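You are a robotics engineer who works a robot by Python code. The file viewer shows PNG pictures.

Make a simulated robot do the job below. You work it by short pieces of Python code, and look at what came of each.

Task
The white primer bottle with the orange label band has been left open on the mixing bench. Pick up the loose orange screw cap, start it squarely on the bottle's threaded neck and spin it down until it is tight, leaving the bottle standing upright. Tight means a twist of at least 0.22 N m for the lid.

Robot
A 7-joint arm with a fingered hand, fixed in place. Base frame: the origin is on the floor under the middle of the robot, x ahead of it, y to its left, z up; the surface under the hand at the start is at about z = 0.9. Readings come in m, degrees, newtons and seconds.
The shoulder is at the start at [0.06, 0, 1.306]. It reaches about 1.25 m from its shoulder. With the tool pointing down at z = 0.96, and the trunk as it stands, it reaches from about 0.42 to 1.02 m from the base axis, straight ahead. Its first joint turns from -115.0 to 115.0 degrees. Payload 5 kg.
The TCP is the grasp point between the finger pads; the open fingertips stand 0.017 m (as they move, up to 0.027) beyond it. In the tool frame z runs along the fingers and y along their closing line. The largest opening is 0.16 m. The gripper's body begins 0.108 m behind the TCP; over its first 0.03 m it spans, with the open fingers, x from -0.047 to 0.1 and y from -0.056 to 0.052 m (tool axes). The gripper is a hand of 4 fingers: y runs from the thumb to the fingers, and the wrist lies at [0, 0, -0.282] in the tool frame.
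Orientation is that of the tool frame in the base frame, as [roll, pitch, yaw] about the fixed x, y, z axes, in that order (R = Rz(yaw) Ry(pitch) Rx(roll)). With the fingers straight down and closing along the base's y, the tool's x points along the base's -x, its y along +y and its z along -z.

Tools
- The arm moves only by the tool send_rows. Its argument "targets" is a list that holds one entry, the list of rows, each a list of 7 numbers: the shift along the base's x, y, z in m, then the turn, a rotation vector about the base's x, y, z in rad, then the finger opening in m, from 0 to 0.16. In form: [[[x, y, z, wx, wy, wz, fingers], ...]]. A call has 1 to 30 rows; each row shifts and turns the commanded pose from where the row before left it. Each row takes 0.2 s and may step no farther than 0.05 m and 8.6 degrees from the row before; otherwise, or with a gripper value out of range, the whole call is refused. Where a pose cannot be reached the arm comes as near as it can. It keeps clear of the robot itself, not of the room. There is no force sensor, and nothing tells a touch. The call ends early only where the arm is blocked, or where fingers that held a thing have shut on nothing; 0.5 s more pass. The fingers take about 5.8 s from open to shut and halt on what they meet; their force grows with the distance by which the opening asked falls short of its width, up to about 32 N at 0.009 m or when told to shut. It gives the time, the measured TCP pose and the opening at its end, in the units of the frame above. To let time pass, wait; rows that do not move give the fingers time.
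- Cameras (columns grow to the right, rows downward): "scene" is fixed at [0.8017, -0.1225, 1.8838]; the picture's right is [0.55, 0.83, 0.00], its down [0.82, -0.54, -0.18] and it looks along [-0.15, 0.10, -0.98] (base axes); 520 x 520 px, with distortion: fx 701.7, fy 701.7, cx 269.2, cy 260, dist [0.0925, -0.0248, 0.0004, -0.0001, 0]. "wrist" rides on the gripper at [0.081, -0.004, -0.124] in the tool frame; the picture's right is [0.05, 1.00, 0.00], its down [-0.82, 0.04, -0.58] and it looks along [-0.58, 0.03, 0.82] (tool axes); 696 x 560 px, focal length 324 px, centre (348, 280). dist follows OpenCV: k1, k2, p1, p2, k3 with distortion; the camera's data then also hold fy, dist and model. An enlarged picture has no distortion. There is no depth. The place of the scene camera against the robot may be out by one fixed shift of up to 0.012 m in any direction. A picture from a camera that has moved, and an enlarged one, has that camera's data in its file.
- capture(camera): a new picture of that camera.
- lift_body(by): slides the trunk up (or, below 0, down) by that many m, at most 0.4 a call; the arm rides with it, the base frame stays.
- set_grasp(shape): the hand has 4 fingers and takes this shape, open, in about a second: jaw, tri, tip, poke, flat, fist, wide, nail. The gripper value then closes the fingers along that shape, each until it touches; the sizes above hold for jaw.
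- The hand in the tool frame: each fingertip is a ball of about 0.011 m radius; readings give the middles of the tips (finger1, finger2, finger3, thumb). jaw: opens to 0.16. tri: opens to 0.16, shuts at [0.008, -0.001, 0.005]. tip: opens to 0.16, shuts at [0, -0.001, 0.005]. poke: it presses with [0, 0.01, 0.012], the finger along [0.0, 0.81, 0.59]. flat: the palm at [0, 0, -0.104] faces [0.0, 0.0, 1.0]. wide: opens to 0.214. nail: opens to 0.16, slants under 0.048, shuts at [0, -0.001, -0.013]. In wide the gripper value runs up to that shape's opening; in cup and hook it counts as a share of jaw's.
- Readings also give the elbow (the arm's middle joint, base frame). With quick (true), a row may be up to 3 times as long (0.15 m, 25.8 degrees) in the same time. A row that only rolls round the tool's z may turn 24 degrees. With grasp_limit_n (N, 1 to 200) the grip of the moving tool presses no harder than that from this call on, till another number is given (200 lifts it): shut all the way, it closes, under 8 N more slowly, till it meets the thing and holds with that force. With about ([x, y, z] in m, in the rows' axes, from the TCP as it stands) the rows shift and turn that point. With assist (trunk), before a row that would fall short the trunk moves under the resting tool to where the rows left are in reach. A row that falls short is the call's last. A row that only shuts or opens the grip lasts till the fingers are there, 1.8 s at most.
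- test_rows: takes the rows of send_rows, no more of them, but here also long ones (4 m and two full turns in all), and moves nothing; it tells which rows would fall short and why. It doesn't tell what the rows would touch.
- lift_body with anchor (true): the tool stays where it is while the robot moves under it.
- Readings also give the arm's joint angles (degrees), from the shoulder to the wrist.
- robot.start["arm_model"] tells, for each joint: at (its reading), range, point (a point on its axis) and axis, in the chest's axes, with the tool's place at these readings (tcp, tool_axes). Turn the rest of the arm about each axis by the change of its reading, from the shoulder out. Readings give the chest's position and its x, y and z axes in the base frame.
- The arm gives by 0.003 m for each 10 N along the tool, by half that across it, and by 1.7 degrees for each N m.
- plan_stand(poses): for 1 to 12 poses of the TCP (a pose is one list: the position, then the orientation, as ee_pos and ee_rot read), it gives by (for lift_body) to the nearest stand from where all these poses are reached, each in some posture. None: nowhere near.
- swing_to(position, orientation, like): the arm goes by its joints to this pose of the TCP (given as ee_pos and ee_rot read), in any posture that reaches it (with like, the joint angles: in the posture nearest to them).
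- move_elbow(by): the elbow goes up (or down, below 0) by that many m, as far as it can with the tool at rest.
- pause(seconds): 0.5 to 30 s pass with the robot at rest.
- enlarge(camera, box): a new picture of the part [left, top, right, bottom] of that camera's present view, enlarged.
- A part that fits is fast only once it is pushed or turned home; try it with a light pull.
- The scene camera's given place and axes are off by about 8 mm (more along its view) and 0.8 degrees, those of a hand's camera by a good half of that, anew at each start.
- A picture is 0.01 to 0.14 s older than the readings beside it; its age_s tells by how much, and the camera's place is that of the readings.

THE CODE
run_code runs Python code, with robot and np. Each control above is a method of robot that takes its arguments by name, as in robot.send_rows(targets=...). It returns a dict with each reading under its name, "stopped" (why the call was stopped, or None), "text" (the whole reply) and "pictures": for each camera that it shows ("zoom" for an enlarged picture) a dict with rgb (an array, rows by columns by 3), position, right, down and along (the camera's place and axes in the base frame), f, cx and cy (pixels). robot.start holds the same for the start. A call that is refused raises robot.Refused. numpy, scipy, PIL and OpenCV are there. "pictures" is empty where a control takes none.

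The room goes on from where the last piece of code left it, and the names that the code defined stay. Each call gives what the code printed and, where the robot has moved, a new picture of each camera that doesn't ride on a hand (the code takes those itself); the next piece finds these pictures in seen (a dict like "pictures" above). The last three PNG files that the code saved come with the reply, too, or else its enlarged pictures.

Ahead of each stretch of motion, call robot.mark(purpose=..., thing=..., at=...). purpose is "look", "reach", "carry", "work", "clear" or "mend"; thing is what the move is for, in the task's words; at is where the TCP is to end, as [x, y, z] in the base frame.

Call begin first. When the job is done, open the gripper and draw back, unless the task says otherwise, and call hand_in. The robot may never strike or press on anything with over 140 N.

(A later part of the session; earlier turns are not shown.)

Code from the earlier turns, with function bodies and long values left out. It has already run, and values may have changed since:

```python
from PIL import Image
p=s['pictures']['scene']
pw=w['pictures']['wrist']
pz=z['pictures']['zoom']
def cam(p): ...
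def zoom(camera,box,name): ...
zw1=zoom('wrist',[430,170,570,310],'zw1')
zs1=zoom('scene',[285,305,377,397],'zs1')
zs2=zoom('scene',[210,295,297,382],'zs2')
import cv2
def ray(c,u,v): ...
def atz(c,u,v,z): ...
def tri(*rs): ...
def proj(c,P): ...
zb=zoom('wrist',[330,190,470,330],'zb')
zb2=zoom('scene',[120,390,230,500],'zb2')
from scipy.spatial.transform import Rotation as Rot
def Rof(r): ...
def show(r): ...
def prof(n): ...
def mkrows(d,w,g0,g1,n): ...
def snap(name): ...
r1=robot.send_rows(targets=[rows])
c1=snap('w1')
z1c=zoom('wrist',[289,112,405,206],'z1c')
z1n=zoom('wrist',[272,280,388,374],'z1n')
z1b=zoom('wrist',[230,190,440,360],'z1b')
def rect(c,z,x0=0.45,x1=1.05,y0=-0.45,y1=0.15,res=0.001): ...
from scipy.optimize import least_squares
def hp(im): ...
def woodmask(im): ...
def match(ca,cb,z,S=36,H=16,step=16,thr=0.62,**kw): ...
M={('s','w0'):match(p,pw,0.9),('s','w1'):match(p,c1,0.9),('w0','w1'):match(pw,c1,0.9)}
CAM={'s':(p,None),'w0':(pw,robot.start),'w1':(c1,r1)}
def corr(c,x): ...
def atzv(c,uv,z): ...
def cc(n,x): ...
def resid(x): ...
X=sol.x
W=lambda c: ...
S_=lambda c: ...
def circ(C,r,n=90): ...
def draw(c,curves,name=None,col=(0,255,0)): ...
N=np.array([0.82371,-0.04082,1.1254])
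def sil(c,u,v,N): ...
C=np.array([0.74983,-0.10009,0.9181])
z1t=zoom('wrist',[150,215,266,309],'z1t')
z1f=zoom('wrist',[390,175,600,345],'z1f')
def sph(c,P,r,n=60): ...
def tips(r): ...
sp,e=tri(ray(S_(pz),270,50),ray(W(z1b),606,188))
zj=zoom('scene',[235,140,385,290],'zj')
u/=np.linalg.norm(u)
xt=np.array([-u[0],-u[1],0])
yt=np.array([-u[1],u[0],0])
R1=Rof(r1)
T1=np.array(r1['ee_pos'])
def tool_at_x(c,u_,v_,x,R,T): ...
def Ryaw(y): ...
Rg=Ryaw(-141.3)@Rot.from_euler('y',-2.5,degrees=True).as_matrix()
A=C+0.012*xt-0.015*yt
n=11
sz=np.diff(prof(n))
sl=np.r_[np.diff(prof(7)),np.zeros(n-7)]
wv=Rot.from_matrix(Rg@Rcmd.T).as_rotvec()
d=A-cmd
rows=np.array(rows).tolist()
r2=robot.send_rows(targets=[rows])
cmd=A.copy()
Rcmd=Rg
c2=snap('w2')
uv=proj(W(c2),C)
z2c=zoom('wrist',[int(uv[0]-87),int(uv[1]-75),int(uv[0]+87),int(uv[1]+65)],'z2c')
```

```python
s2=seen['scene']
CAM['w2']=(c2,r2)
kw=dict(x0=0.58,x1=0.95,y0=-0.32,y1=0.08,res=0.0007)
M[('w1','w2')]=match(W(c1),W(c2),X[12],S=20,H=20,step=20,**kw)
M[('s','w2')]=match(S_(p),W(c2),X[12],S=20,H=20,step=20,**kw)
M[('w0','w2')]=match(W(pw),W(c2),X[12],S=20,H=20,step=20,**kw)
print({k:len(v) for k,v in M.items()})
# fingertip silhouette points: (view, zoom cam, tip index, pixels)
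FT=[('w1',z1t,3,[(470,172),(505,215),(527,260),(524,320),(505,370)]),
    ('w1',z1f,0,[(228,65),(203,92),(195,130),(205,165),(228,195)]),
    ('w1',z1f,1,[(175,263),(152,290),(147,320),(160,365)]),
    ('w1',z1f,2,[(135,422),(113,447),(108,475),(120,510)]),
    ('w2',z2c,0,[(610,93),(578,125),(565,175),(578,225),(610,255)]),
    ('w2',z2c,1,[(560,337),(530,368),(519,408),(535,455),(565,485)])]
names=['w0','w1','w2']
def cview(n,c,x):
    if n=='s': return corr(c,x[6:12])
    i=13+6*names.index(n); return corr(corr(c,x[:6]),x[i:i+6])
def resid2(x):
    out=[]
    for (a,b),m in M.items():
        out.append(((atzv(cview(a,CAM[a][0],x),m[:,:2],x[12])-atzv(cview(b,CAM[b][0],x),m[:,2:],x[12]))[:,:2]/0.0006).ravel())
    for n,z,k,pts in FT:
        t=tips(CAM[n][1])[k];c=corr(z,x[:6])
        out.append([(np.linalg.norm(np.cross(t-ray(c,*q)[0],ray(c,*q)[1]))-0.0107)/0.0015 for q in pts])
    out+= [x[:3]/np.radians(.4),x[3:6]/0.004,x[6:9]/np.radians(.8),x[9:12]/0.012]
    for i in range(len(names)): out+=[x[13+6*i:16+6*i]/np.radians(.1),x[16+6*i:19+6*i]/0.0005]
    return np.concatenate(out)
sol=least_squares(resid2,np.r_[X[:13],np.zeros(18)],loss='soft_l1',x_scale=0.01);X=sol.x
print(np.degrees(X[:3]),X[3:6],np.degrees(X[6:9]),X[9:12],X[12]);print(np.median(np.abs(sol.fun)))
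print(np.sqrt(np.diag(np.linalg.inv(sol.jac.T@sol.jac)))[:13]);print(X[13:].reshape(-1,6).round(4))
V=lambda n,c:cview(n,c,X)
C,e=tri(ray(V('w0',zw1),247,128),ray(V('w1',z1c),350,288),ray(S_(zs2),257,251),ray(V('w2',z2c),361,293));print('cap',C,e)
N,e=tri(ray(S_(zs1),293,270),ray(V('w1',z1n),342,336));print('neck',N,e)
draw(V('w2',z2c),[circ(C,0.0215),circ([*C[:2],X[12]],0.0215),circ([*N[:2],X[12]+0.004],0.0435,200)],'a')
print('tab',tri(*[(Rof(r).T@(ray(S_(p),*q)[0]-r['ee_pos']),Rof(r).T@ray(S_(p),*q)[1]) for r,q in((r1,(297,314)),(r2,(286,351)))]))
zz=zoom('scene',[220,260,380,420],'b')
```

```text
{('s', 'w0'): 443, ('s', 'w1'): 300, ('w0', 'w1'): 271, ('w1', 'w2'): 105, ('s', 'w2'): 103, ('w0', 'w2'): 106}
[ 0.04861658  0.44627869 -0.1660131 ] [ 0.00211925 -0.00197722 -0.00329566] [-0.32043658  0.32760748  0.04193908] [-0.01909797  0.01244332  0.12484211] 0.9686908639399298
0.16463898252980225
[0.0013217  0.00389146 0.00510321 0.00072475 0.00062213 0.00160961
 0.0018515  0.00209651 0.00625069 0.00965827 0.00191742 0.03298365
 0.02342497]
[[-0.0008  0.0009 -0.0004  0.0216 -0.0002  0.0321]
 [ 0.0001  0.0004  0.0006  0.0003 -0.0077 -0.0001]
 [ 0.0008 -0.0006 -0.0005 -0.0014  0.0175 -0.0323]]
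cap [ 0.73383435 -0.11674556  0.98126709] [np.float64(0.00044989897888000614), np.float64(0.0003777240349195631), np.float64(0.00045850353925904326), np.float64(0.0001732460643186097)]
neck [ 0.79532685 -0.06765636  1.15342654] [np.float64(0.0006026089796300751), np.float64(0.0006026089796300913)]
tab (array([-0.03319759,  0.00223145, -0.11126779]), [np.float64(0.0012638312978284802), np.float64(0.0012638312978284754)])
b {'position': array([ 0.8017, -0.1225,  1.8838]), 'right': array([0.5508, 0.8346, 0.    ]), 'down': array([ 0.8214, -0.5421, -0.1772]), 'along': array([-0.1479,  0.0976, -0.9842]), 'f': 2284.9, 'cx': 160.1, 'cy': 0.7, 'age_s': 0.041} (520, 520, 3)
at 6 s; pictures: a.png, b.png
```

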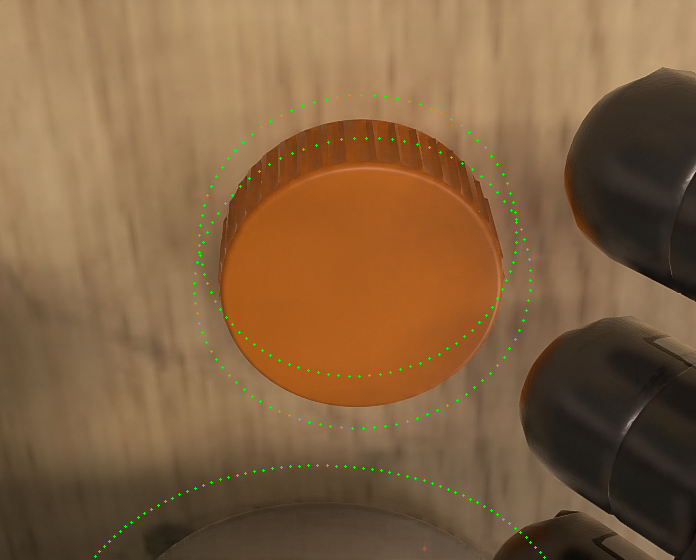

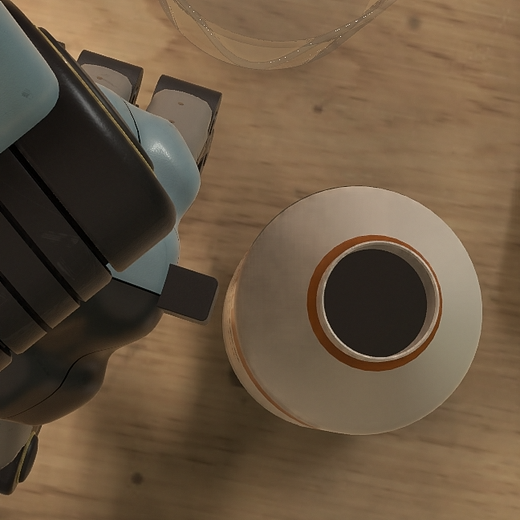

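```python
def rob(r): return np.sign(r)*np.sqrt(2*(np.sqrt(1+r*r)-1))
def resid2(x):
    out=[]
    for (a,b),m in M.items():
        out.append(0.5*rob(((proj(cview(a,CAM[a][0],x),atzv(cview(b,CAM[b][0],x),m[:,2:],x[12]))-m[:,:2])/0.25).ravel()))
    for n,z,k,pts in FT:
        t=tips(CAM[n][1])[k];c=corr(z,x[:6])
        out.append([(np.linalg.norm(np.cross(t-ray(c,*q)[0],ray(c,*q)[1]))-0.0107)/0.0015 for q in pts])
    out+= [x[:3]/np.radians(.4),x[3:6]/0.004,x[6:9]/np.radians(.8),x[9:12]/0.012]
    for i in range(len(names)): out+=[x[13+6*i:16+6*i]/np.radians(.1),x[16+6*i:19+6*i]/0.0005]
    return np.concatenate(out)
x0=np.zeros(31);x0[12]=0.9
sol=least_squares(resid2,x0,x_scale=0.01);X=sol.x
print(np.degrees(X[:3]),X[3:6],np.degrees(X[6:9]),X[9:12],X[12]);print(np.median(np.abs(sol.fun)))
print(np.sqrt(np.diag(np.linalg.inv(sol.jac.T@sol.jac)))[:13]);print(X[13:].reshape(-1,6).round(4))
C,e=tri(ray(V('w0',zw1),247,128),ray(V('w1',z1c),350,288),ray(S_(zs2),257,251),ray(V('w2',z2c),361,293));print('cap',C,e)
N,e=tri(ray(S_(zs1),293,270),ray(V('w1',z1n),342,336));print('neck',N,e)
draw(V('w2',z2c),[circ(C,0.0215),circ([*C[:2],X[12]],0.0215),circ([*N[:2],X[12]+0.004],0.0435,200)],'a')
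print('tab',tri(*[(Rof(r).T@(ray(S_(p),*q)[0]-r['ee_pos']),Rof(r).T@ray(S_(p),*q)[1]) for r,q in((r1,(297,314)),(r2,(286,352)))]))
```

```text
[ 0.02927892  0.57645907 -0.32843981] [ 0.00160369 -0.00185752 -0.00344744] [-0.29395919  0.32048786 -0.17171594] [0.00786087 0.00964093 0.02794533] 0.9000769573622622
0.14802402407134252
[0.00119883 0.00204163 0.00275536 0.00041687 0.00053613 0.00128962
 0.00168405 0.00172737 0.00317507 0.00178149 0.00167545 0.00147694
 0.001399  ]
[[-0.0005  0.0009 -0.0005  0.0004 -0.0001 -0.0001]
 [ 0.0001  0.0003  0.0004  0.0004 -0.0003 -0.0005]
 [ 0.0006 -0.0005 -0.0005 -0.0007  0.0002  0.0005]]
cap [ 0.7503446  -0.09838245  0.91531732] [np.float64(0.0005380863132101638), np.float64(0.0004604872948902548), np.float64(0.0005426594295040215), np.float64(0.00020744879962910243)]
neck [ 0.82440495 -0.03889994  1.1233124 ] [np.float64(0.0007665251291326436), np.float64(0.0007665251291326032)]
tab (array([-0.06510917,  0.0007841 , -0.1316225 ]), [np.float64(0.0002793028814966703), np.float64(0.00027930288149666596)])
at 6 s; pictures: a.png
```

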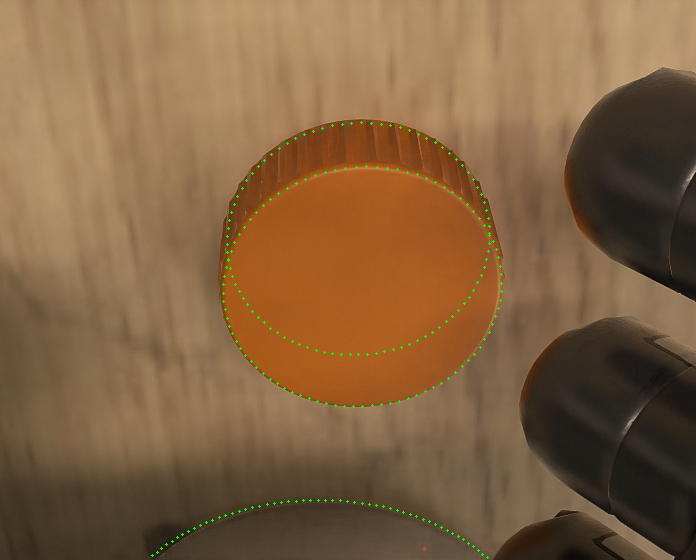

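```python
import os
print(sorted(os.listdir('.')))
zt=zoom('scene',[230,300,317,387],'zt')
R2=Rof(r2);T2=np.array(r2['ee_pos'])
def tool_at_z(c,u_,v_,z,R,T):
    o,d=ray(c,u_,v_);o=R.T@(o-T);d=R.T@d;return o+d*(z-o[2])/d[2]
for z in(-0.11,-0.13,-0.15,-0.17,-0.2):
    print(z,[tool_at_z(S_(zz),*q,z,R2,T2)[:2].round(4) for q in[(218,280),(207,321),(171,264),(160,308)]],[tool_at_z(S_(p),*q,z,R1,T1)[:2].round(4) for q in[(299,304),(295,326)]])
```

```text
['.link', '.mark', '.new', '.shown', 'a.png', 'b.png', 'c.png', 'now.json', 'pics', 'printed.txt', 'rect.png', 'w0.png', 'w1.png', 'w2.png', 'z0.png', 'z1b.png', 'z1c.png', 'z1f.png', 'z1n.png', 'z1t.png', 'z2c.png', 'zb.png', 'zb2.png', 'zj.png', 'zs1.png', 'zs2.png', 'zw1.png']
zt {'position': array([ 0.8017, -0.1225,  1.8838]), 'right': array([0.5508, 0.8346, 0.    ]), 'down': array([ 0.8214, -0.5421, -0.1772]), 'along': array([-0.1479,  0.0976, -0.9842]), 'f': 4195.0, 'cx': 234.1, 'cy': -238.0, 'age_s': 0.041} (520, 520, 3)
-0.11 [array([-0.0632,  0.0087]), array([-0.0639, -0.0055]), array([-0.0465,  0.0089]), array([-0.0475, -0.0063])] [array([-0.0659,  0.0109]), array([-0.0661, -0.0065])]
-0.13 [array([-0.0639,  0.0075]), array([-0.0646, -0.0063]), array([-0.0476,  0.0077]), array([-0.0486, -0.007 ])] [array([-0.0654,  0.0084]), array([-0.0656, -0.0083])]
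-0.15 [array([-0.0646,  0.0064]), array([-0.0652, -0.0071]), array([-0.0487,  0.0066]), array([-0.0497, -0.0078])] [array([-0.0649,  0.0059]), array([-0.0651, -0.0101])]
-0.17 [array([-0.0652,  0.0052]), array([-0.0659, -0.0079]), array([-0.0498,  0.0054]), array([-0.0508, -0.0086])] [array([-0.0643,  0.0035]), array([-0.0646, -0.012 ])]
-0.2 [array([-0.0662,  0.0034]), array([-0.0669, -0.0091]), array([-0.0514,  0.0036]), array([-0.0524, -0.0098])] [array([-0.0636, -0.0002]), array([-0.0638, -0.0147])]
at 6 s; pictures: zt.png
```

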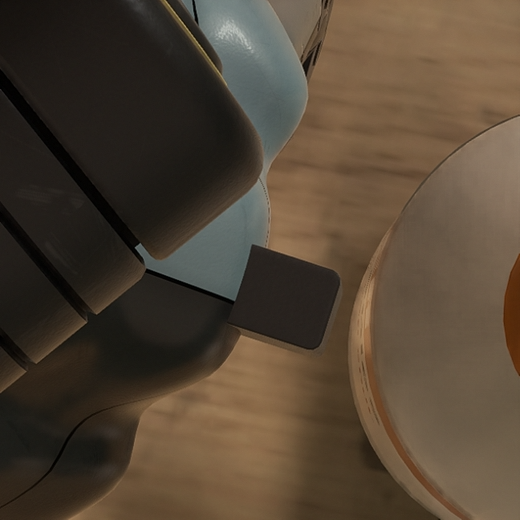

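```python
Bl=tri(ray(V('w0',zb),357,451),ray(V('w1',c1),97,131),ray(S_(zb2),189,320))[0]
sp=tri(ray(S_(pz),270,50),ray(V('w1',z1b),606,188))[0];print(sp)
rim=np.array([atz(S_(zj),*q,sp[2]) for q in[(83,262),(110,190),(180,130),(255,114),(340,135),(405,195),(430,290),(405,375),(345,432),(300,470),(255,489),(215,487)]]+[atz(S_(zz),*q,sp[2]) for q in[(215,57),(185,32),(162,2)]]+[atz(S_(p),262,242,sp[2])])
base=np.array([atz(S_(zj),*q,0.903) for q in[(165,270),(235,246),(310,275),(352,350),(335,420),(250,462)]])
def fitc(P):
    A_=np.c_[2*P[:,:2],np.ones(len(P))];s=np.linalg.lstsq(A_,(P[:,:2]**2).sum(1),rcond=None)[0];return s[:2],np.sqrt(s[2]+s[:2]@s[:2])
jc,jr=fitc(rim[:8]);print(jc,jr,fitc(base));jb=fitc(base)[1]
ja=np.arctan2(*(rim[:,:2]-jc).T[::-1]);jd=np.linalg.norm(rim[:,:2]-jc,axis=1)
def djug(P):
    a=np.arctan2(*(P[:,:2]-jc).T[::-1]);f=np.clip((P[:,2]-0.9)/(sp[2]-0.9),0,1)
    r=jb+(jr-jb)*f+(np.interp(a,ja,jd,period=2*np.pi)-jr)*np.clip((f-0.6)/0.4,0,1)
    d=np.linalg.norm(P[:,:2]-jc,axis=1)-r;dz=P[:,2]-sp[2]
    return np.where(dz>0,np.hypot(np.maximum(d,0),dz),d)
def dbot(P,c): return np.linalg.norm(P[:,:2]-c[:2],axis=1)-np.interp(P[:,2],[1.05,1.062,1.08,1.098,1.106,1.13,1.14],[.0435,.042,.037,.026,.023,.023,-1])
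HP=[]
for x in np.linspace(-0.044,0.044,9):
    for y,z in[(0.055,0.006),(0.069,-0.02),(0.078,-0.055),(0.078,-0.066),(0.069,-0.083),(0.057,-0.1),(0.055,-0.13),(0.032,0.006),(0.03,-0.1)]: HP.append((x,y,z))
for x in(-0.014,0,0.014):
    for y,z in[(-0.055,0.004),(-0.069,-0.022),(-0.08,-0.06),(-0.088,-0.07),(-0.065,-0.07),(-0.058,-0.109),(-0.045,-0.1)]: HP.append((x,y,z))
for z in(-0.11,-0.14,-0.165):
    for x,y in[(-0.049,-0.015),(-0.042,-0.031),(-0.034,-0.047),(-0.05,0.02),(-0.05,0.045),(0.1,0.035),(0.1,-0.035)]: HP.append((x,y,z))
for z in(-0.113,-0.143):
    for y in(-0.007,0,0.007): HP.append((-0.065,y,z))
HP=np.array(HP)
def clear(T,R):
    P=T+HP@R.T;return np.array([dbot(P,N).min(),djug(P).min(),dbot(P,Bl).min()]).round(4)
Rl=Ryaw(-141.3+27)
Rp=Rl@Rot.from_rotvec(np.radians([-1.5,-3.3,0])).as_matrix()
tp=np.array([[0.03,0.043,0.006],[0.03,0.014,0.006],[0,0.033,0.006],[-0.03,0.014,0.006],[0,-0.033,0.004]])
G=np.array([C[0],C[1],0.9130])+0.006*Rl[:,1]-Rp@[0,0,0.005]
print(G,(G+tp@Rp.T)[:,2]-0.9)
n=9
sz=prof(n);sl=np.r_[prof(7),np.ones(n-7)];sr=np.r_[prof(6),np.ones(n-6)]
wv=Rot.from_matrix(Rp@Rcmd.T).as_rotvec();d=G-cmd
for i in range(n+1):
    T=cmd+d*[sl[i],sl[i],sz[i]];R=Rot.from_rotvec(wv*sr[i]).as_matrix()@Rcmd
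    tt=T+np.array(r2['fingertips'])@R.T
    dc=np.hypot(np.maximum(np.linalg.norm(tt[:,:2]-C[:2],axis=1)-0.022,0),np.maximum(tt[:,2]-0.916,0))-0.011
    print(i,T.round(4),clear(T,R),dc.min().round(4))
```

```text
[ 0.73471512 -0.01584189  1.04004488]
[0.68048964 0.02892093] 0.059776254897676004 (array([0.67975052, 0.0314316 ]), np.float64(0.04460208824829935))
[ 0.74487697 -0.09622948  0.91799   ] [0.01140026 0.01064155 0.01286536 0.014095   0.01313464]
0 [ 0.7499 -0.1193  0.968 ] [0.0146 0.0099 0.008 ] 0.0349
1 [ 0.7496 -0.118   0.9663] [0.0128 0.008  0.0095] 0.0336
2 [ 0.7489 -0.1147  0.9617] [0.0096 0.0038 0.0148] 0.0303
3 [ 0.7479 -0.1102  0.955 ] [0.0051 0.0016 0.0241] 0.0262
4 [ 0.7468 -0.1053  0.9471] [0.0026 0.0013 0.0357] 0.0221
5 [ 0.7459 -0.1008  0.9388] [0.003  0.0021 0.0425] 0.0146
6 [ 0.7452 -0.0975  0.931 ] [0.0036 0.0022 0.0406] 0.0078
7 [ 0.7449 -0.0962  0.9243] [0.0036 0.0023 0.0414] 0.0045
8 [ 0.7449 -0.0962  0.9197] [0.0036 0.0033 0.041 ] 0.0041
9 [ 0.7449 -0.0962  0.918 ] [0.0036 0.0037 0.0407] 0.0041
at 6 s; pictures: none, as the robot has not moved
```

```python
def plan(phi,th,ps,oy,ox=0,v=False):
    Rl=Ryaw(-141.3+phi);Rp=Rl@Rot.from_rotvec(np.radians([-ps,-th,0])).as_matrix()
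    G=np.array([C[0],C[1],0.9130])+oy*Rl[:,1]+ox*Rl[:,0]-Rp@[0,0,0.005]
    n=10;sz=prof(n);sl=np.r_[0,prof(8),1];sr=np.r_[prof(6),np.ones(n-6)]
    wv=Rot.from_matrix(Rp@Rcmd.T).as_rotvec();d=G-cmd;o=[];rows=[]
    for i in range(n+1):
        T=cmd+d*[sl[i],sl[i],sz[i]];R=Rot.from_rotvec(wv*sr[i]).as_matrix()@Rcmd
        tt=T+np.array(r2['fingertips'])@R.T
        dc=np.hypot(np.maximum(np.linalg.norm(tt[:,:2]-C[:2],axis=1)-0.022,0),np.maximum(tt[:,2]-0.916,0))-0.011
        o.append([*clear(T,R),dc.min().round(4)])
        if v: print(o[-1],HP[djug(T+HP@R.T).argmin()])
        if i: rows.append([*(d*[sl[i]-sl[i-1],sl[i]-sl[i-1],sz[i]-sz[i-1]]),*(wv*(sr[i]-sr[i-1])),0.064])
    return np.min(o,0),np.array(rows).tolist(),G,Rp
for phi in(27,31,35,39,43):
    for oy in(0,0.003,0.005):
        print(phi,oy,plan(phi,3.3,1.5,oy)[0])
```

```text
27 0 [-0.0012  0.0069  0.008   0.0101]
27 0.003 [0.0012 0.0051 0.008  0.0071]
27 0.005 [0.0028 0.004  0.008  0.0051]
31 0 [0.0017 0.0072 0.008  0.0101]
31 0.003 [0.0043 0.0071 0.008  0.0071]
31 0.005 [0.006  0.007  0.008  0.0051]
35 0 [0.0037 0.0071 0.008  0.0101]
35 0.003 [0.005  0.007  0.008  0.0071]
35 0.005 [0.006  0.007  0.008  0.0051]
39 0 [0.0028 0.0071 0.008  0.0101]
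39 0.003 [0.0045 0.007  0.008  0.0071]
39 0.005 [0.0053 0.007  0.008  0.0051]
43 0 [0.0012 0.0071 0.0063 0.0101]
43 0.003 [0.0022 0.0071 0.008  0.0071]
43 0.005 [0.0031 0.007  0.008  0.0051]
at 6 s; pictures: none, as the robot has not moved
```

```python
cl,rows,G,Rp=plan(30,3.3,1.5,0.005);print(cl,G)
robot.mark(purpose='reach',thing='orange screw cap',at=G.tolist())
r3=robot.send_rows(targets=[rows]);show(r3);cmd=G.copy();Rcmd=Rp
c3=snap('w3');print(tips(r3))
z3c=zoom('wrist',[220,170,480,380],'z3c')
draw(W(z3c),[circ(C,0.0215)]+[sph(W(z3c),t,0.011) for t in tips(r3)],'a');
```

```text
[0.0052 0.0065 0.008  0.0051] [ 0.74570348 -0.09688184  0.91799   ]
stopped None
clock 8.1
ee_pos [0.7456, -0.0971, 0.9194]
ee_rot [178.9, 3.0, -111.3]
finger_gap 0.0634
fingertips [[0.0296, 0.043, 0.0058], [0.0003, 0.0433, 0.0069], [-0.0289, 0.0428, 0.0059], [0.0001, -0.0431, 0.0039]]
joint angles [26.6, 55.6, 24.1, 96.7, -30.2, 34.7, -145.4]
chest position [0.0, -0.0001, 1.306]
[[ 0.69479797 -0.10874039  0.91288423]
 [ 0.70514831 -0.08130927  0.91332514]
 [ 0.71620553 -0.05437802  0.91584221]
 [ 0.78573232 -0.11258861  0.91467455]]
z3c {'position': array([ 0.7207, -0.1815,  1.039 ]), 'right': array([-0.9496,  0.3129,  0.0184]), 'down': array([0.2567, 0.7425, 0.6187]), 'along': array([ 0.1798,  0.5923, -0.7854]), 'f': 862.9, 'cx': 342.7, 'cy': 293.3, 'age_s': 0.019} (560, 696, 3)
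at 8 s; pictures: scene, w3.png, z3c.png, a.png
```

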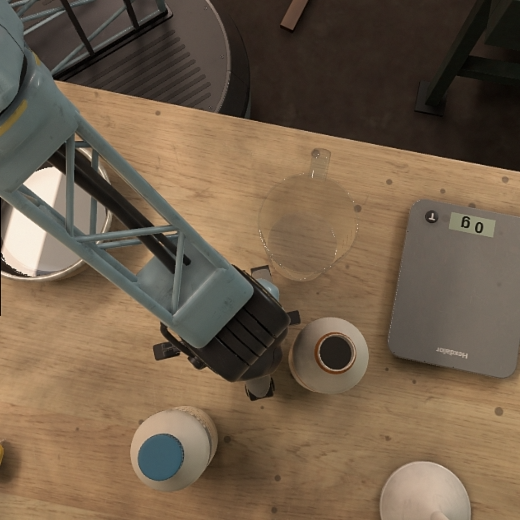

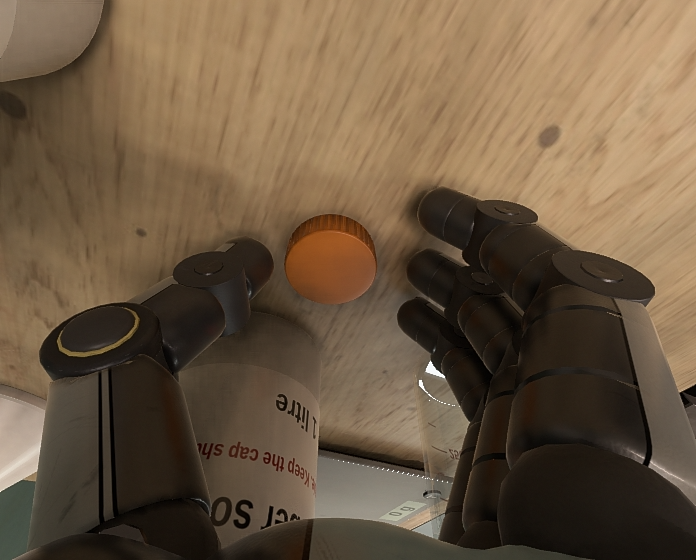

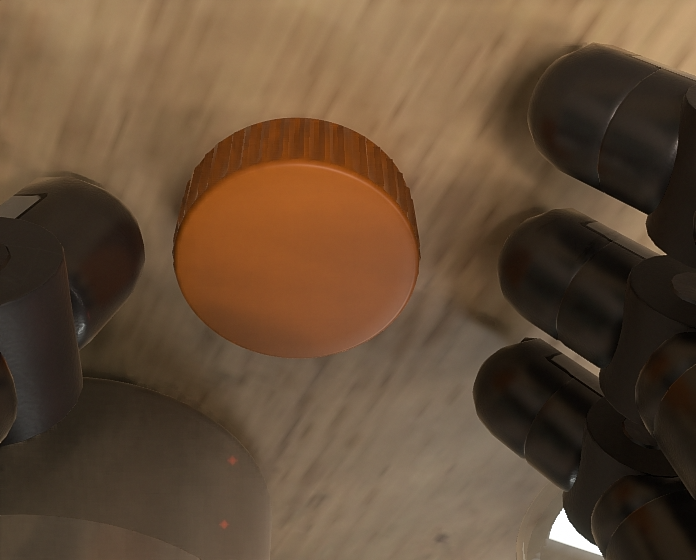

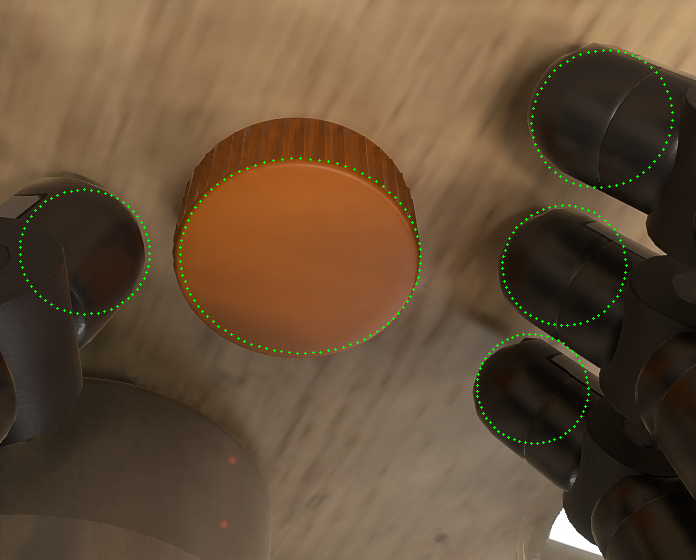

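```python
robot.mark(purpose='reach',thing='orange screw cap',at=(cmd+[0,0,-0.002]).tolist())
rows=[[0,0,-0.002,0,0,0,0.058],[0,0,0,0,0,0,0.0]]
r4=robot.send_rows(targets=[rows],grasp_limit_n=14);show(r4);cmd=cmd+[0,0,-0.002]
print(r4['text'])
c4=snap('w4');print(tips(r4))
z4c=zoom('wrist',[220,170,480,380],'z4c')
```

```text
stopped None
clock 9.0
ee_pos [0.7458, -0.0969, 0.9178]
ee_rot [178.1, 3.2, -111.4]
finger_gap 0.0466
fingertips [[0.0305, 0.0365, 0.0055], [-0.0006, 0.0352, 0.0059], [-0.0297, 0.0332, 0.0055], [-0.0004, -0.0286, 0.0021]]
joint angles [27.0, 56.0, 24.5, 96.2, -29.8, 35.4, -145.8]
chest position [-0.0001, -0.0001, 1.3059]
clock: 9.0
ee_pos: [0.7458, -0.0969, 0.9178]
ee_rot: [178.1, 3.2, -111.4]
finger_gap: 0.0466
shape: jaw
fingertips: [[0.0305, 0.0365, 0.0055], [-0.0006, 0.0352, 0.0059], [-0.0297, 0.0332, 0.0055], [-0.0004, -0.0286, 0.0021]]
joint angles: [27.0, 56.0, 24.5, 96.2, -29.8, 35.4, -145.8]
elbow: [0.4575, -0.1824, 1.5494]
joints allow a turn about the tool's z of: [360.0, -50.0]
trunk travel left (down, up): [-0.661, 0.329]
chest position: [-0.0001, -0.0001, 1.3059]
chest axes: [[1.0, 0.0001, 0.0002], [-0.0001, 1.0, 0.0], [-0.0002, 0.0, 1.0]]
[[ 0.70064129 -0.11165291  0.91181732]
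 [ 0.71317764 -0.08318844  0.91311117]
 [ 0.72564565 -0.05688849  0.91506853]
 [ 0.77255652 -0.10677413  0.91478   ]]
z4c {'position': array([ 0.721 , -0.182 ,  1.0357]), 'right': array([-0.949 ,  0.3142,  0.0279]), 'down': array([0.2625, 0.7375, 0.6223]), 'along': array([ 0.175 ,  0.5978, -0.7823]), 'f': 862.9, 'cx': 342.7, 'cy': 293.3, 'age_s': 0.039} (560, 696, 3)
at 9 s; pictures: scene, w4.png, z4c.png
```

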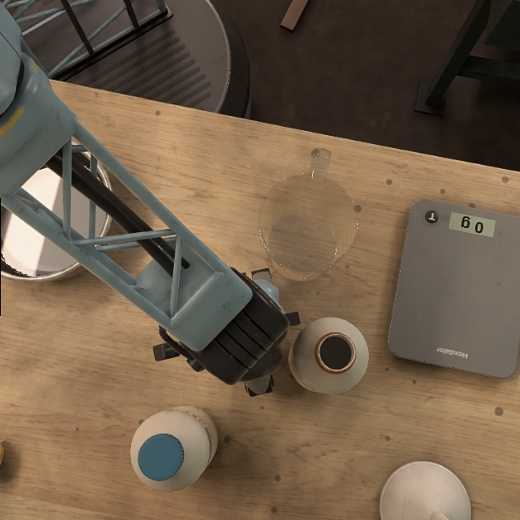

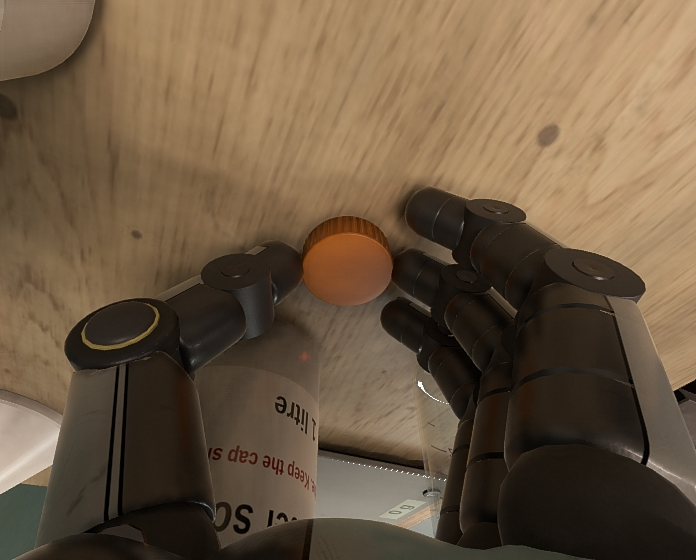

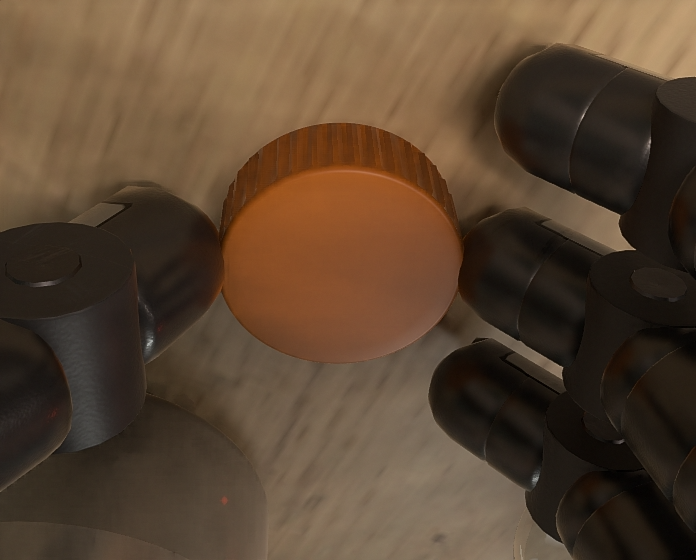

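```python
r5=robot.pause(seconds=0.6);show(r5);print(tips(r5))
z5c=zoom('wrist',[220,170,480,380],'z5c')
```

```text
stopped None
clock 9.6
ee_pos [0.7453, -0.0971, 0.9185]
ee_rot [178.3, 3.3, -111.5]
finger_gap 0.0388
fingertips [[0.0304, 0.0288, 0.0051], [-0.0001, 0.0342, 0.0065], [-0.03, 0.0251, 0.0054], [-0.0001, -0.0265, 0.0016]]
joint angles [27.1, 56.0, 24.6, 96.2, -29.8, 35.3, -145.9]
chest position [-0.0001, -0.0001, 1.3059]
[[ 0.70734136 -0.11450448  0.91251372]
 [ 0.71346657 -0.08411398  0.91303229]
 [ 0.73288272 -0.0597307   0.91558164]
 [ 0.76998797 -0.10656996  0.91612426]]
z5c {'position': array([ 0.7215, -0.1824,  1.0358]), 'right': array([-0.9492,  0.3137,  0.0266]), 'down': array([0.2611, 0.7369, 0.6237]), 'along': array([ 0.1761,  0.5989, -0.7812]), 'f': 862.9, 'cx': 342.7, 'cy': 293.3, 'age_s': 0.042} (560, 696, 3)
at 10 s; pictures: scene, z5c.png
```

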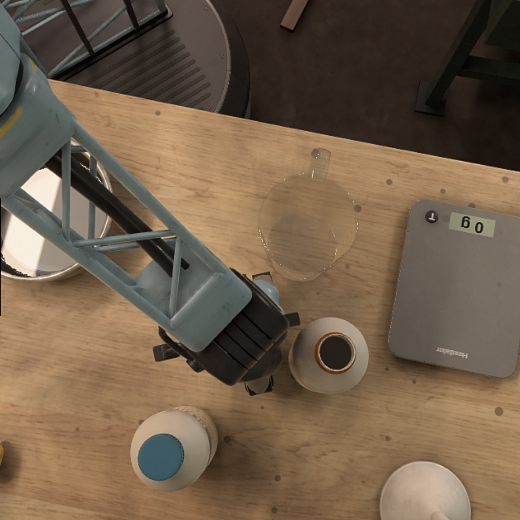

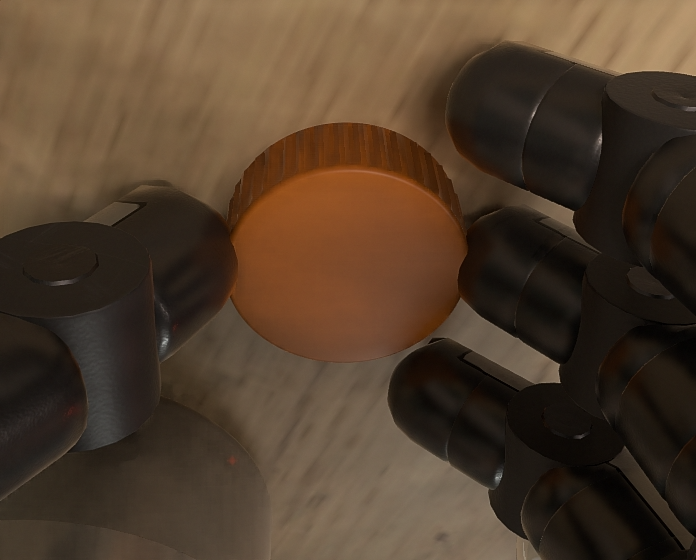

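```python
r5=robot.pause(seconds=0.8);show(r5);print(tips(r5))
z5c=zoom('wrist',[220,170,480,380],'z5c')
```

```text
stopped None
clock 10.4
ee_pos [0.7453, -0.0971, 0.9187]
ee_rot [178.3, 3.4, -111.4]
finger_gap 0.038
fingertips [[0.0302, 0.0283, 0.0046], [0.0, 0.0354, 0.0071], [-0.0296, 0.0239, 0.0056], [-0.0001, -0.0265, 0.0016]]
joint angles [27.1, 56.0, 24.7, 96.2, -29.8, 35.3, -146.0]
chest position [-0.0001, -0.0001, 1.3059]
[[ 0.70791711 -0.1145896   0.91315714]
 [ 0.71228987 -0.08377831  0.91266395]
 [ 0.73379001 -0.06054199  0.91557556]
 [ 0.77000597 -0.106523    0.91632468]]
z5c {'position': array([ 0.722 , -0.1819,  1.0363]), 'right': array([-0.9485,  0.3155,  0.0268]), 'down': array([0.2623, 0.7356, 0.6246]), 'along': array([ 0.1774,  0.5995, -0.7805]), 'f': 862.9, 'cx': 342.7, 'cy': 293.3, 'age_s': 0.046} (560, 696, 3)
at 10 s; pictures: scene, z5c.png
```

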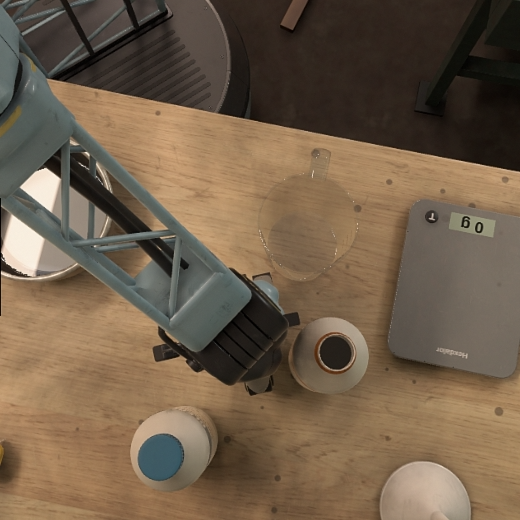

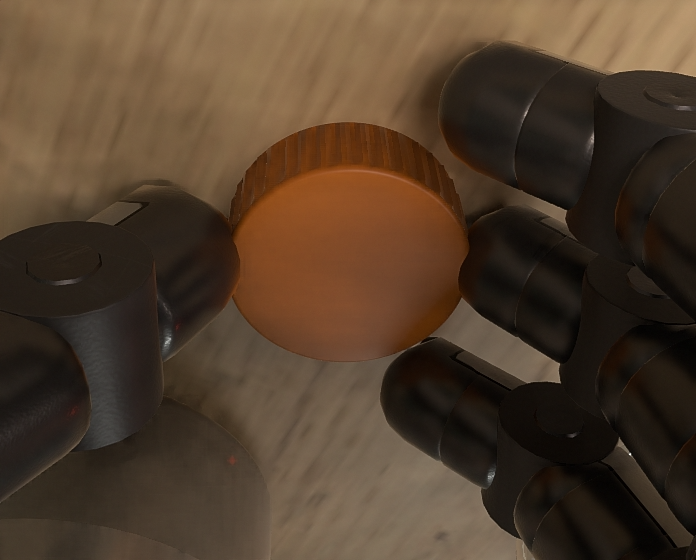

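```python
xa=Ryaw(-111.3)[:,0]
tgt=cmd+0.008*xa+[0,0,0.035]
robot.mark(purpose='carry',thing='orange screw cap',at=[0.824,-0.039,1.14])
rows=mkrows(tgt-cmd,[0,0,0],0,0,6)
r6=robot.send_rows(targets=[rows]);show(r6);cmd=tgt
z6c=zoom('wrist',[220,170,480,380],'z6c')
```

```text
stopped None
clock 12.0
ee_pos [0.7439, -0.1062, 0.9506]
ee_rot [178.4, 3.6, -111.3]
finger_gap 0.0332
fingertips [[0.0298, 0.0211, 0.0038], [0.0, 0.0354, 0.0071], [-0.0299, 0.0212, 0.0051], [0.0008, -0.0256, 0.0034]]
joint angles [29.1, 53.2, 26.2, 97.4, -29.0, 37.1, -147.1]
chest position [0.0003, -0.0002, 1.3059]
z6c {'position': array([ 0.7179, -0.1912,  1.0684]), 'right': array([-0.9491,  0.3141,  0.023 ]), 'down': array([0.2586, 0.7356, 0.6261]), 'along': array([ 0.1798,  0.6001, -0.7794]), 'f': 862.9, 'cx': 342.7, 'cy': 293.3, 'age_s': 0.021} (560, 696, 3)
at 12 s; pictures: scene, z6c.png
```

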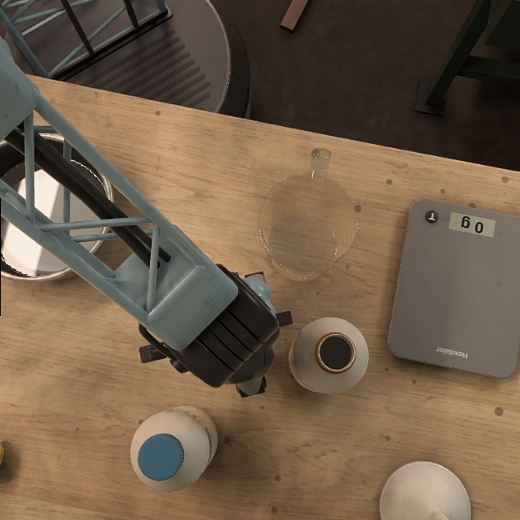

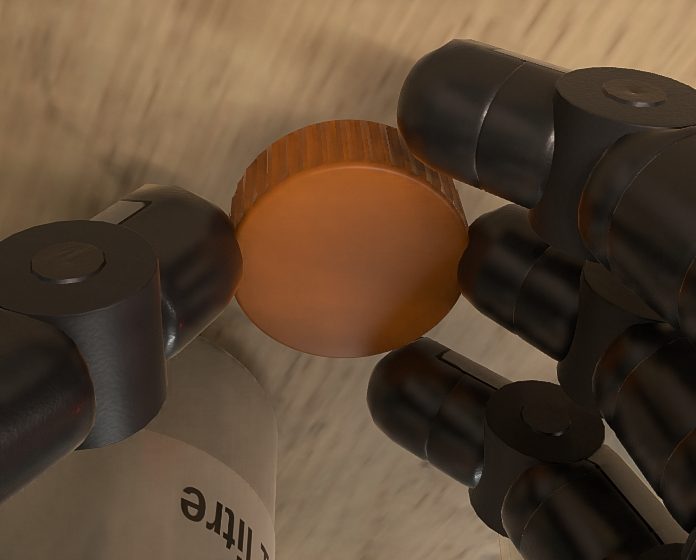

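```python
from scipy.ndimage import map_coordinates
def edges(c,ctr,nrm,r,angs,chan,sign,rad=9,xdir=None):
    # search along the outward normal of the projected circle
    im=cv2.GaussianBlur(c['rgb'].astype(np.float32),(0,0),1.0)
    if chan=='sat': g=np.log(im[...,0]+5)-np.log(im[...,1]+5)
    else: g=np.log(im.sum(-1)+10)
    P=ring(ctr,nrm,r,angs,xdir);P2=ring(ctr,nrm,r,angs+0.01,xdir);uv=proj(c,P);t=proj(c,P2)-uv
    nn=np.c_[t[:,1],-t[:,0]];nn/=np.linalg.norm(nn,axis=1)[:,None]
    nn*=np.sign(((uv-proj(c,ctr))*nn).sum(1))[:,None]
    s=np.arange(-rad,rad+.01,0.25);out=[]
    for q,k in zip(uv,nn):
        pts=q+s[:,None]*k;v=map_coordinates(g,[pts[:,1],pts[:,0]],order=3)
        out.append(pts[np.argmax(sign*np.gradient(v))])
    return np.array(out)
def ring(ctr,nrm,r,angs,xdir):
    a=xdir-nrm*(xdir@nrm);a/=np.linalg.norm(a);b=np.cross(nrm,a)
    return ctr+r*(np.cos(angs)[:,None]*a+np.sin(angs)[:,None]*b)
def rdist(c,uv,ctr,nrm):
    xy=(uv-[c['cx'],c['cy']])/c['f'];d=xy[:,:1]*c['right']+xy[:,1:]*c['down']+c['along'];o=c['position']
    Q=o+d*(((ctr-o)@nrm)/(d@nrm))[:,None];return np.linalg.norm(Q-ctr,axis=1)
up=np.array([0,0,1.]);rad_=np.radians
def capedges(c,ctr,nrm,rad=8,near=(-55,15),far=(125,235)):
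    xd=c['position']-ctr
    return [edges(c,ctr,nrm,0.0218,rad_(np.arange(*far,3.)),'sat',-1,rad,xd),
            edges(c,ctr,nrm,0.0218,rad_(np.arange(*near,3.)),'lum',-1,rad,xd),
            edges(c,ctr-0.015*nrm,nrm,0.0218,rad_(np.arange(*near,3.)),'sat',-1,rad,xd)]
def dots(c,E,name):
    im=c['rgb'].copy()
    for e in E:
        for q in e: cv2.circle(im,(int(round(q[0])),int(round(q[1]))),1,(0,255,0),-1)
    Image.fromarray(im).save(name+'.png')
for nm,z,uv in(('z2',z2c,(361,293)),('z3',z3c,(297,266)),('z5',z5c,(350,270))):
    c=W(z);ctr=atz(c,*uv,0.9155);E=capedges(c,ctr,up,near=(-15,55))
    f=lambda x:np.r_[rdist(c,E[0],np.r_[x[:2],0.9155],up)-x[2],rdist(c,E[1],np.r_[x[:2],0.9155],up)-x[2],rdist(c,E[2],np.r_[x[:2],0.9155-x[3]],up)-x[2]]
    s=least_squares(f,[*ctr[:2],0.022,0.015],loss='soft_l1',f_scale=1e-4,x_scale=1e-3);print(nm,s.x,np.std(s.fun))
    dots(c,E,'e'+nm)
```

```text
z2 [ 0.74968828 -0.09805016  0.02165137  0.01595325] 0.0002030123693985947
z3 [ 0.7511971  -0.09776339  0.02188654  0.01574993] 0.00019994293003349107
z5 [ 0.74345062 -0.09446695  0.02153971  0.01591408] 0.00016502194792065604
at 12 s; pictures: ez2.png, ez3.png, ez5.png
```

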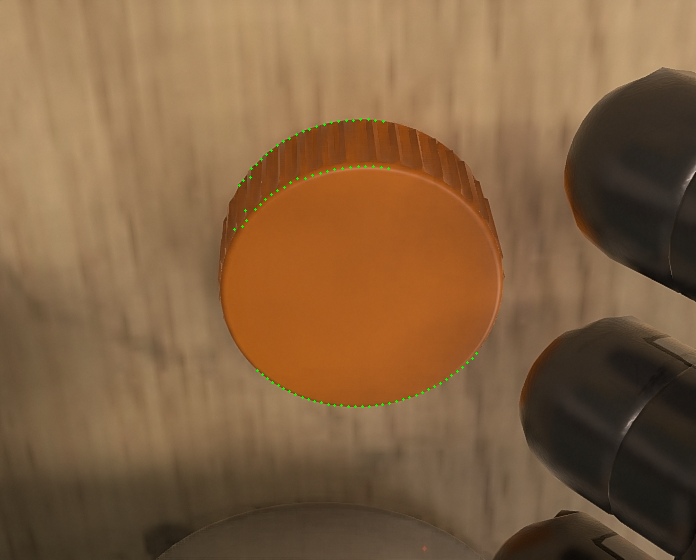

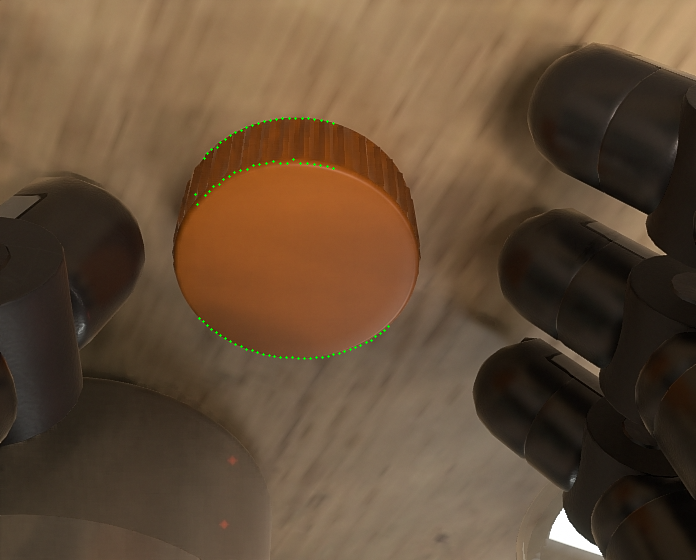

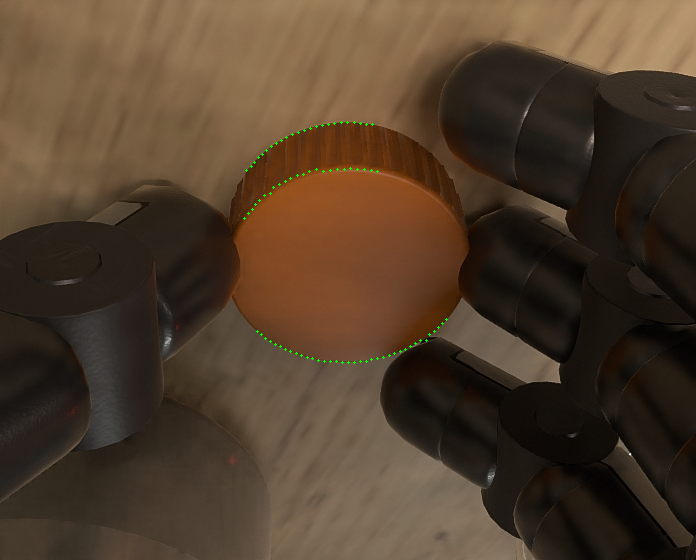

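```python
c=W(z5c);ctr5=np.array([0.74345,-0.09447,0.9155]);E5=capedges(c,ctr5,up,near=(-22,58))
RM=[np.median(rdist(c,E5[0],ctr5,up)),np.median(rdist(c,E5[1],ctr5,up)),np.median(rdist(c,E5[2],ctr5-0.0159*up,up))];print(RM)
def cappose(z,r,ct,nt,name=None,near=(-22,58),far=(125,235)):
    c=W(z);R=Rof(r);T=np.array(r['ee_pos']);ctr=T+R@ct;n=R@nt
    for it in range(2):
        E=capedges(c,ctr,n,rad=8 if it==0 else 5,near=near,far=far)
        def f(x):
            n=np.array([x[3],x[4],1]);n/=np.linalg.norm(n)
            return np.r_[rdist(c,E[0],x[:3],n)-RM[0],rdist(c,E[1],x[:3],n)-RM[1],rdist(c,E[2],x[:3]-0.0159*n,n)-RM[2]]*1e4
        s=least_squares(f,[*ctr,n[0]/n[2],n[1]/n[2]],loss='soft_l1',x_scale=[1e-3]*3+[0.02]*2)
        ctr=s.x[:3];n=np.array([s.x[3],s.x[4],1]);n/=np.linalg.norm(n)
    if name: dots(c,E,name)
    print('cap top',ctr.round(4),'tilt deg',np.degrees(n[:2]).round(1),'tool',(R.T@(ctr-T)).round(4),np.degrees(R.T@n)[:2].round(1),'rms',np.std(s.fun).round(2))
    return R.T@(ctr-T),R.T@n
ct5=Rof(r5).T@(ctr5-r5['ee_pos']);nt5=Rof(r5).T@up;print(ct5,np.degrees(nt5))
cappose(z5c,r5,ct5,nt5)
ct6,nt6=cappose(z6c,r6,ct5,nt5,'a')
```

```text
[np.float64(0.021539746648831754), np.float64(0.021475270322437064), np.float64(0.02153908293114434)]
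[-0.00158075  0.00258301  0.00337767] [ -3.3980049    1.69675873 -57.16975531]
cap top [ 0.7435 -0.0945  0.9155] tilt deg [ 0.1 -0.2] tool [-0.0016  0.0026  0.0034] [-3.3  1.5] rms 1.73
cap top [ 0.7396 -0.1034  0.9463] tilt deg [-1.3  0.1] tool [-0.0007  0.0049  0.0045] [-3.2  2.8] rms 1.31
at 12 s; pictures: a.png
```

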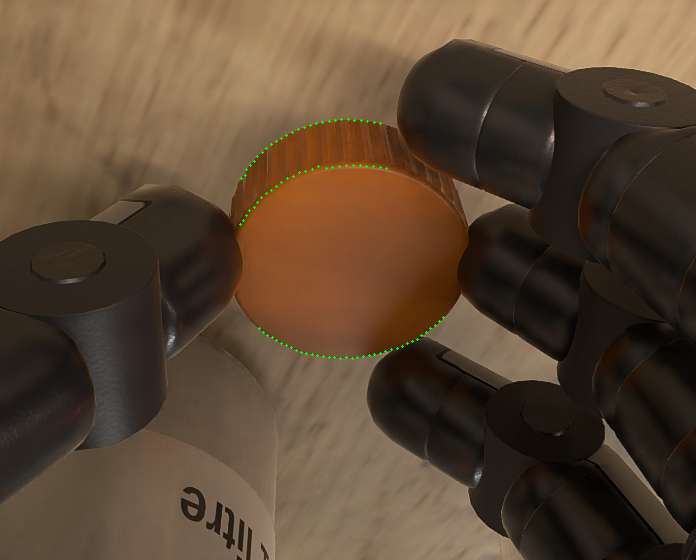

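```python
# camera pose in the tool frame, averaged
prs=[(pw,robot.start),(c1,r1),(c2,r2),(c3,r3),(c4,r4),(z5c,r5),(z6c,r6)]
cpos=np.array([Rof(r).T@(c['position']-r['ee_pos']) for c,r in prs]);print(cpos.round(4))
cB=Rot.from_matrix([Rof(r).T@np.array([c['right'],c['down'],c['along']]).T for c,r in prs]).mean().as_matrix();cp=np.median(cpos,0)
def at_r(z,r):
    d=dict(z);R=Rof(r);d['position']=np.array(r['ee_pos'])+R@cp;d['right'],d['down'],d['along']=(R@cB).T;return d
cappose(at_r(z5c,r5),r5,ct5,nt5)
ct6,nt6=cappose(at_r(z6c,r6),r6,ct5,nt5)
nt=(nt5+nt6)/2;nt/=np.linalg.norm(nt)
def level(R,nt):
    n=R@nt;ax=np.cross(n,up);return Rot.from_rotvec(ax/np.linalg.norm(ax)*np.arcsin(np.linalg.norm(ax))).as_matrix()@R
Rh=level(Ryaw(-92),nt)
H=N+[0,0,0.016+0.022]-Rh@ct6
n=16;t=np.linspace(0,1,n+1);ss=lambda a,b:(lambda q:q*q*(3-2*q))(np.clip((t-a)/(b-a),0,1))
sl=ss(0.45,0.97);sr=ss(0.42,0.97)
zs=cmd[2]+(H[2]+0.012-cmd[2])*ss(0,0.7)-0.012*ss(0.7,1)
path=np.c_[cmd[:2]+np.outer(sl,(H-cmd)[:2])+np.outer(ss(0,0.25)*(1-sl),0.008*xa[:2]),zs]
wv=Rot.from_matrix(Rh@Rcmd.T).as_rotvec()
for i in range(n+1):
    R=Rot.from_rotvec(wv*sr[i]).as_matrix()@Rcmd
    cb=path[i]+R@ct6-[0,0,0.016]
    print(path[i].round(3),clear(path[i],R),round(float(dbot(cb[None],N)[0]-0.022),3))
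rows=np.c_[np.diff(path,axis=0),np.outer(np.diff(sr),wv),np.zeros(n)].tolist()
print(robot.test_rows(targets=[rows])['text'])
```

```text
[[ 0.0801 -0.0049 -0.1241]
 [ 0.0805 -0.0045 -0.1229]
 [ 0.0816 -0.0028 -0.124 ]
 [ 0.0813 -0.0051 -0.1241]
 [ 0.0816 -0.0039 -0.1228]
 [ 0.0803 -0.0056 -0.1228]
 [ 0.0811 -0.0032 -0.1233]]
cap top [ 0.7422 -0.0947  0.9159] tilt deg [ 0.3 -0.3] tool [-0.0009  0.0036  0.003 ] [-3.2  1.3] rms 1.57
cap top [ 0.7406 -0.1036  0.9464] tilt deg [-1.2 -0. ] tool [-0.0009  0.0039  0.0043] [-3.1  2.7] rms 1.47
[ 0.743 -0.104  0.951] [0.0126 0.0076 0.035 ] 0.04
[ 0.742 -0.105  0.956] [0.0148 0.0078 0.0357] 0.041
[ 0.741 -0.108  0.97 ] [0.0226 0.008  0.0392] 0.044
[ 0.74  -0.111  0.991] [0.0345 0.0144 0.0437] 0.046
[ 0.74  -0.112  1.017] [0.0409 0.0116 0.0497] 0.047
[ 0.74  -0.112  1.046] [0.0409 0.0159 0.0546] 0.047
[ 0.74  -0.112  1.076] [0.0451 0.0376 0.065 ] 0.048
[ 0.74  -0.112  1.106] [0.0595 0.0656 0.0727] 0.057
[ 0.742 -0.11   1.133] [0.0578 0.0916 0.0837] 0.065
[ 0.751 -0.103  1.155] [1.0475 0.1131 1.0635] 0.513
[ 0.763 -0.093  1.17 ] [1.0342 0.1284 1.0538] 1.061
[ 0.778 -0.081  1.177] [1.0148 0.1352 1.0529] 1.042
[ 0.794 -0.068  1.177] [1.0079 0.1349 1.0643] 1.021
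[ 0.809 -0.056  1.174] [1.0223 0.1329 1.0817] 1.003
[ 0.821 -0.047  1.17 ] [1.0296 0.1307 1.096 ] 0.988
[ 0.827 -0.041  1.167] [1.0232 0.1289 1.0984] 0.979
[ 0.828 -0.04   1.165] [1.0224 0.1278 1.0988] 0.978
every row is in reach
fingertips at the last pose, as now bent (base frame): [[0.806, -0.07, 1.162], [0.793, -0.039, 1.161], [0.809, -0.01, 1.164], [0.855, -0.042, 1.162]]
at 12 s; pictures: scene
```

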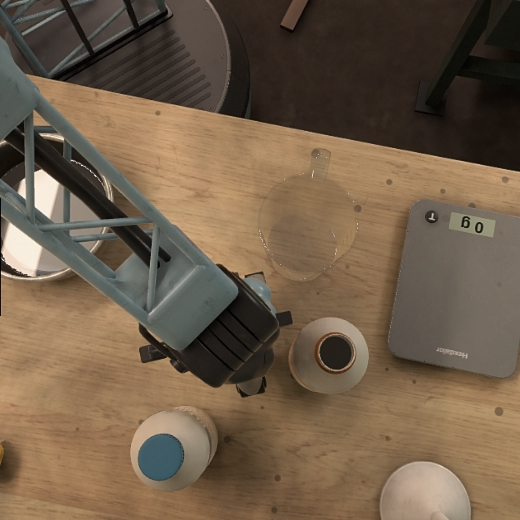

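```python
robot.mark(purpose='carry',thing='orange screw cap',at=H.tolist())
r7=robot.send_rows(targets=[rows]);print(r7['text']);cmd=H.copy();Rcmd=Rh
c7=snap('w7')
z7c=zoom('wrist',[220,140,480,350],'z7c')
ct7,nt7=cappose(at_r(z7c,r7),r7,ct6,nt)
c=W(at_r(z7c,r7))
draw(c,[circ(N,0.019),circ(N-[0,0,0.016],0.019),circ(N-[0,0,0.016],0.022)],'a');
```

```text
clock: 15.5
ee_pos: [0.8294, -0.0422, 1.1666]
ee_rot: [177.6, 3.2, -91.9]
finger_gap: 0.0332
shape: jaw
fingertips: [[0.0298, 0.0211, 0.0038], [0.0, 0.0354, 0.0071], [-0.0299, 0.0212, 0.0051], [0.0008, -0.0256, 0.0034]]
joint angles: [26.4, 47.2, 37.1, 79.2, -25.4, 64.9, -164.8]
elbow: [0.421, -0.1486, 1.6229]
joints allow a turn about the tool's z of: [360.0, -20.0]
trunk travel left (down, up): [-0.661, 0.329]
chest position: [0.0, -0.0003, 1.3061]
chest axes: [[1.0, 0.0, 0.0001], [0.0, 1.0, 0.0001], [-0.0001, -0.0001, 1.0]]
z7c {'position': array([ 0.8351, -0.1306,  1.2845]), 'right': array([-0.999 , -0.0199,  0.0388]), 'down': array([0.0086, 0.7825, 0.6227]), 'along': array([-0.0427,  0.6224, -0.7816]), 'f': 862.9, 'cx': 342.7, 'cy': 373.3, 'age_s': 0.039} (560, 696, 3)
cap top [ 0.8253 -0.0415  1.1629] tilt deg [-1.2 -0.5] tool [-0.0004  0.004   0.0039] [-2.7  3.6] rms 2.18
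at 15 s; pictures: scene, w7.png, z7c.png, a.png
```

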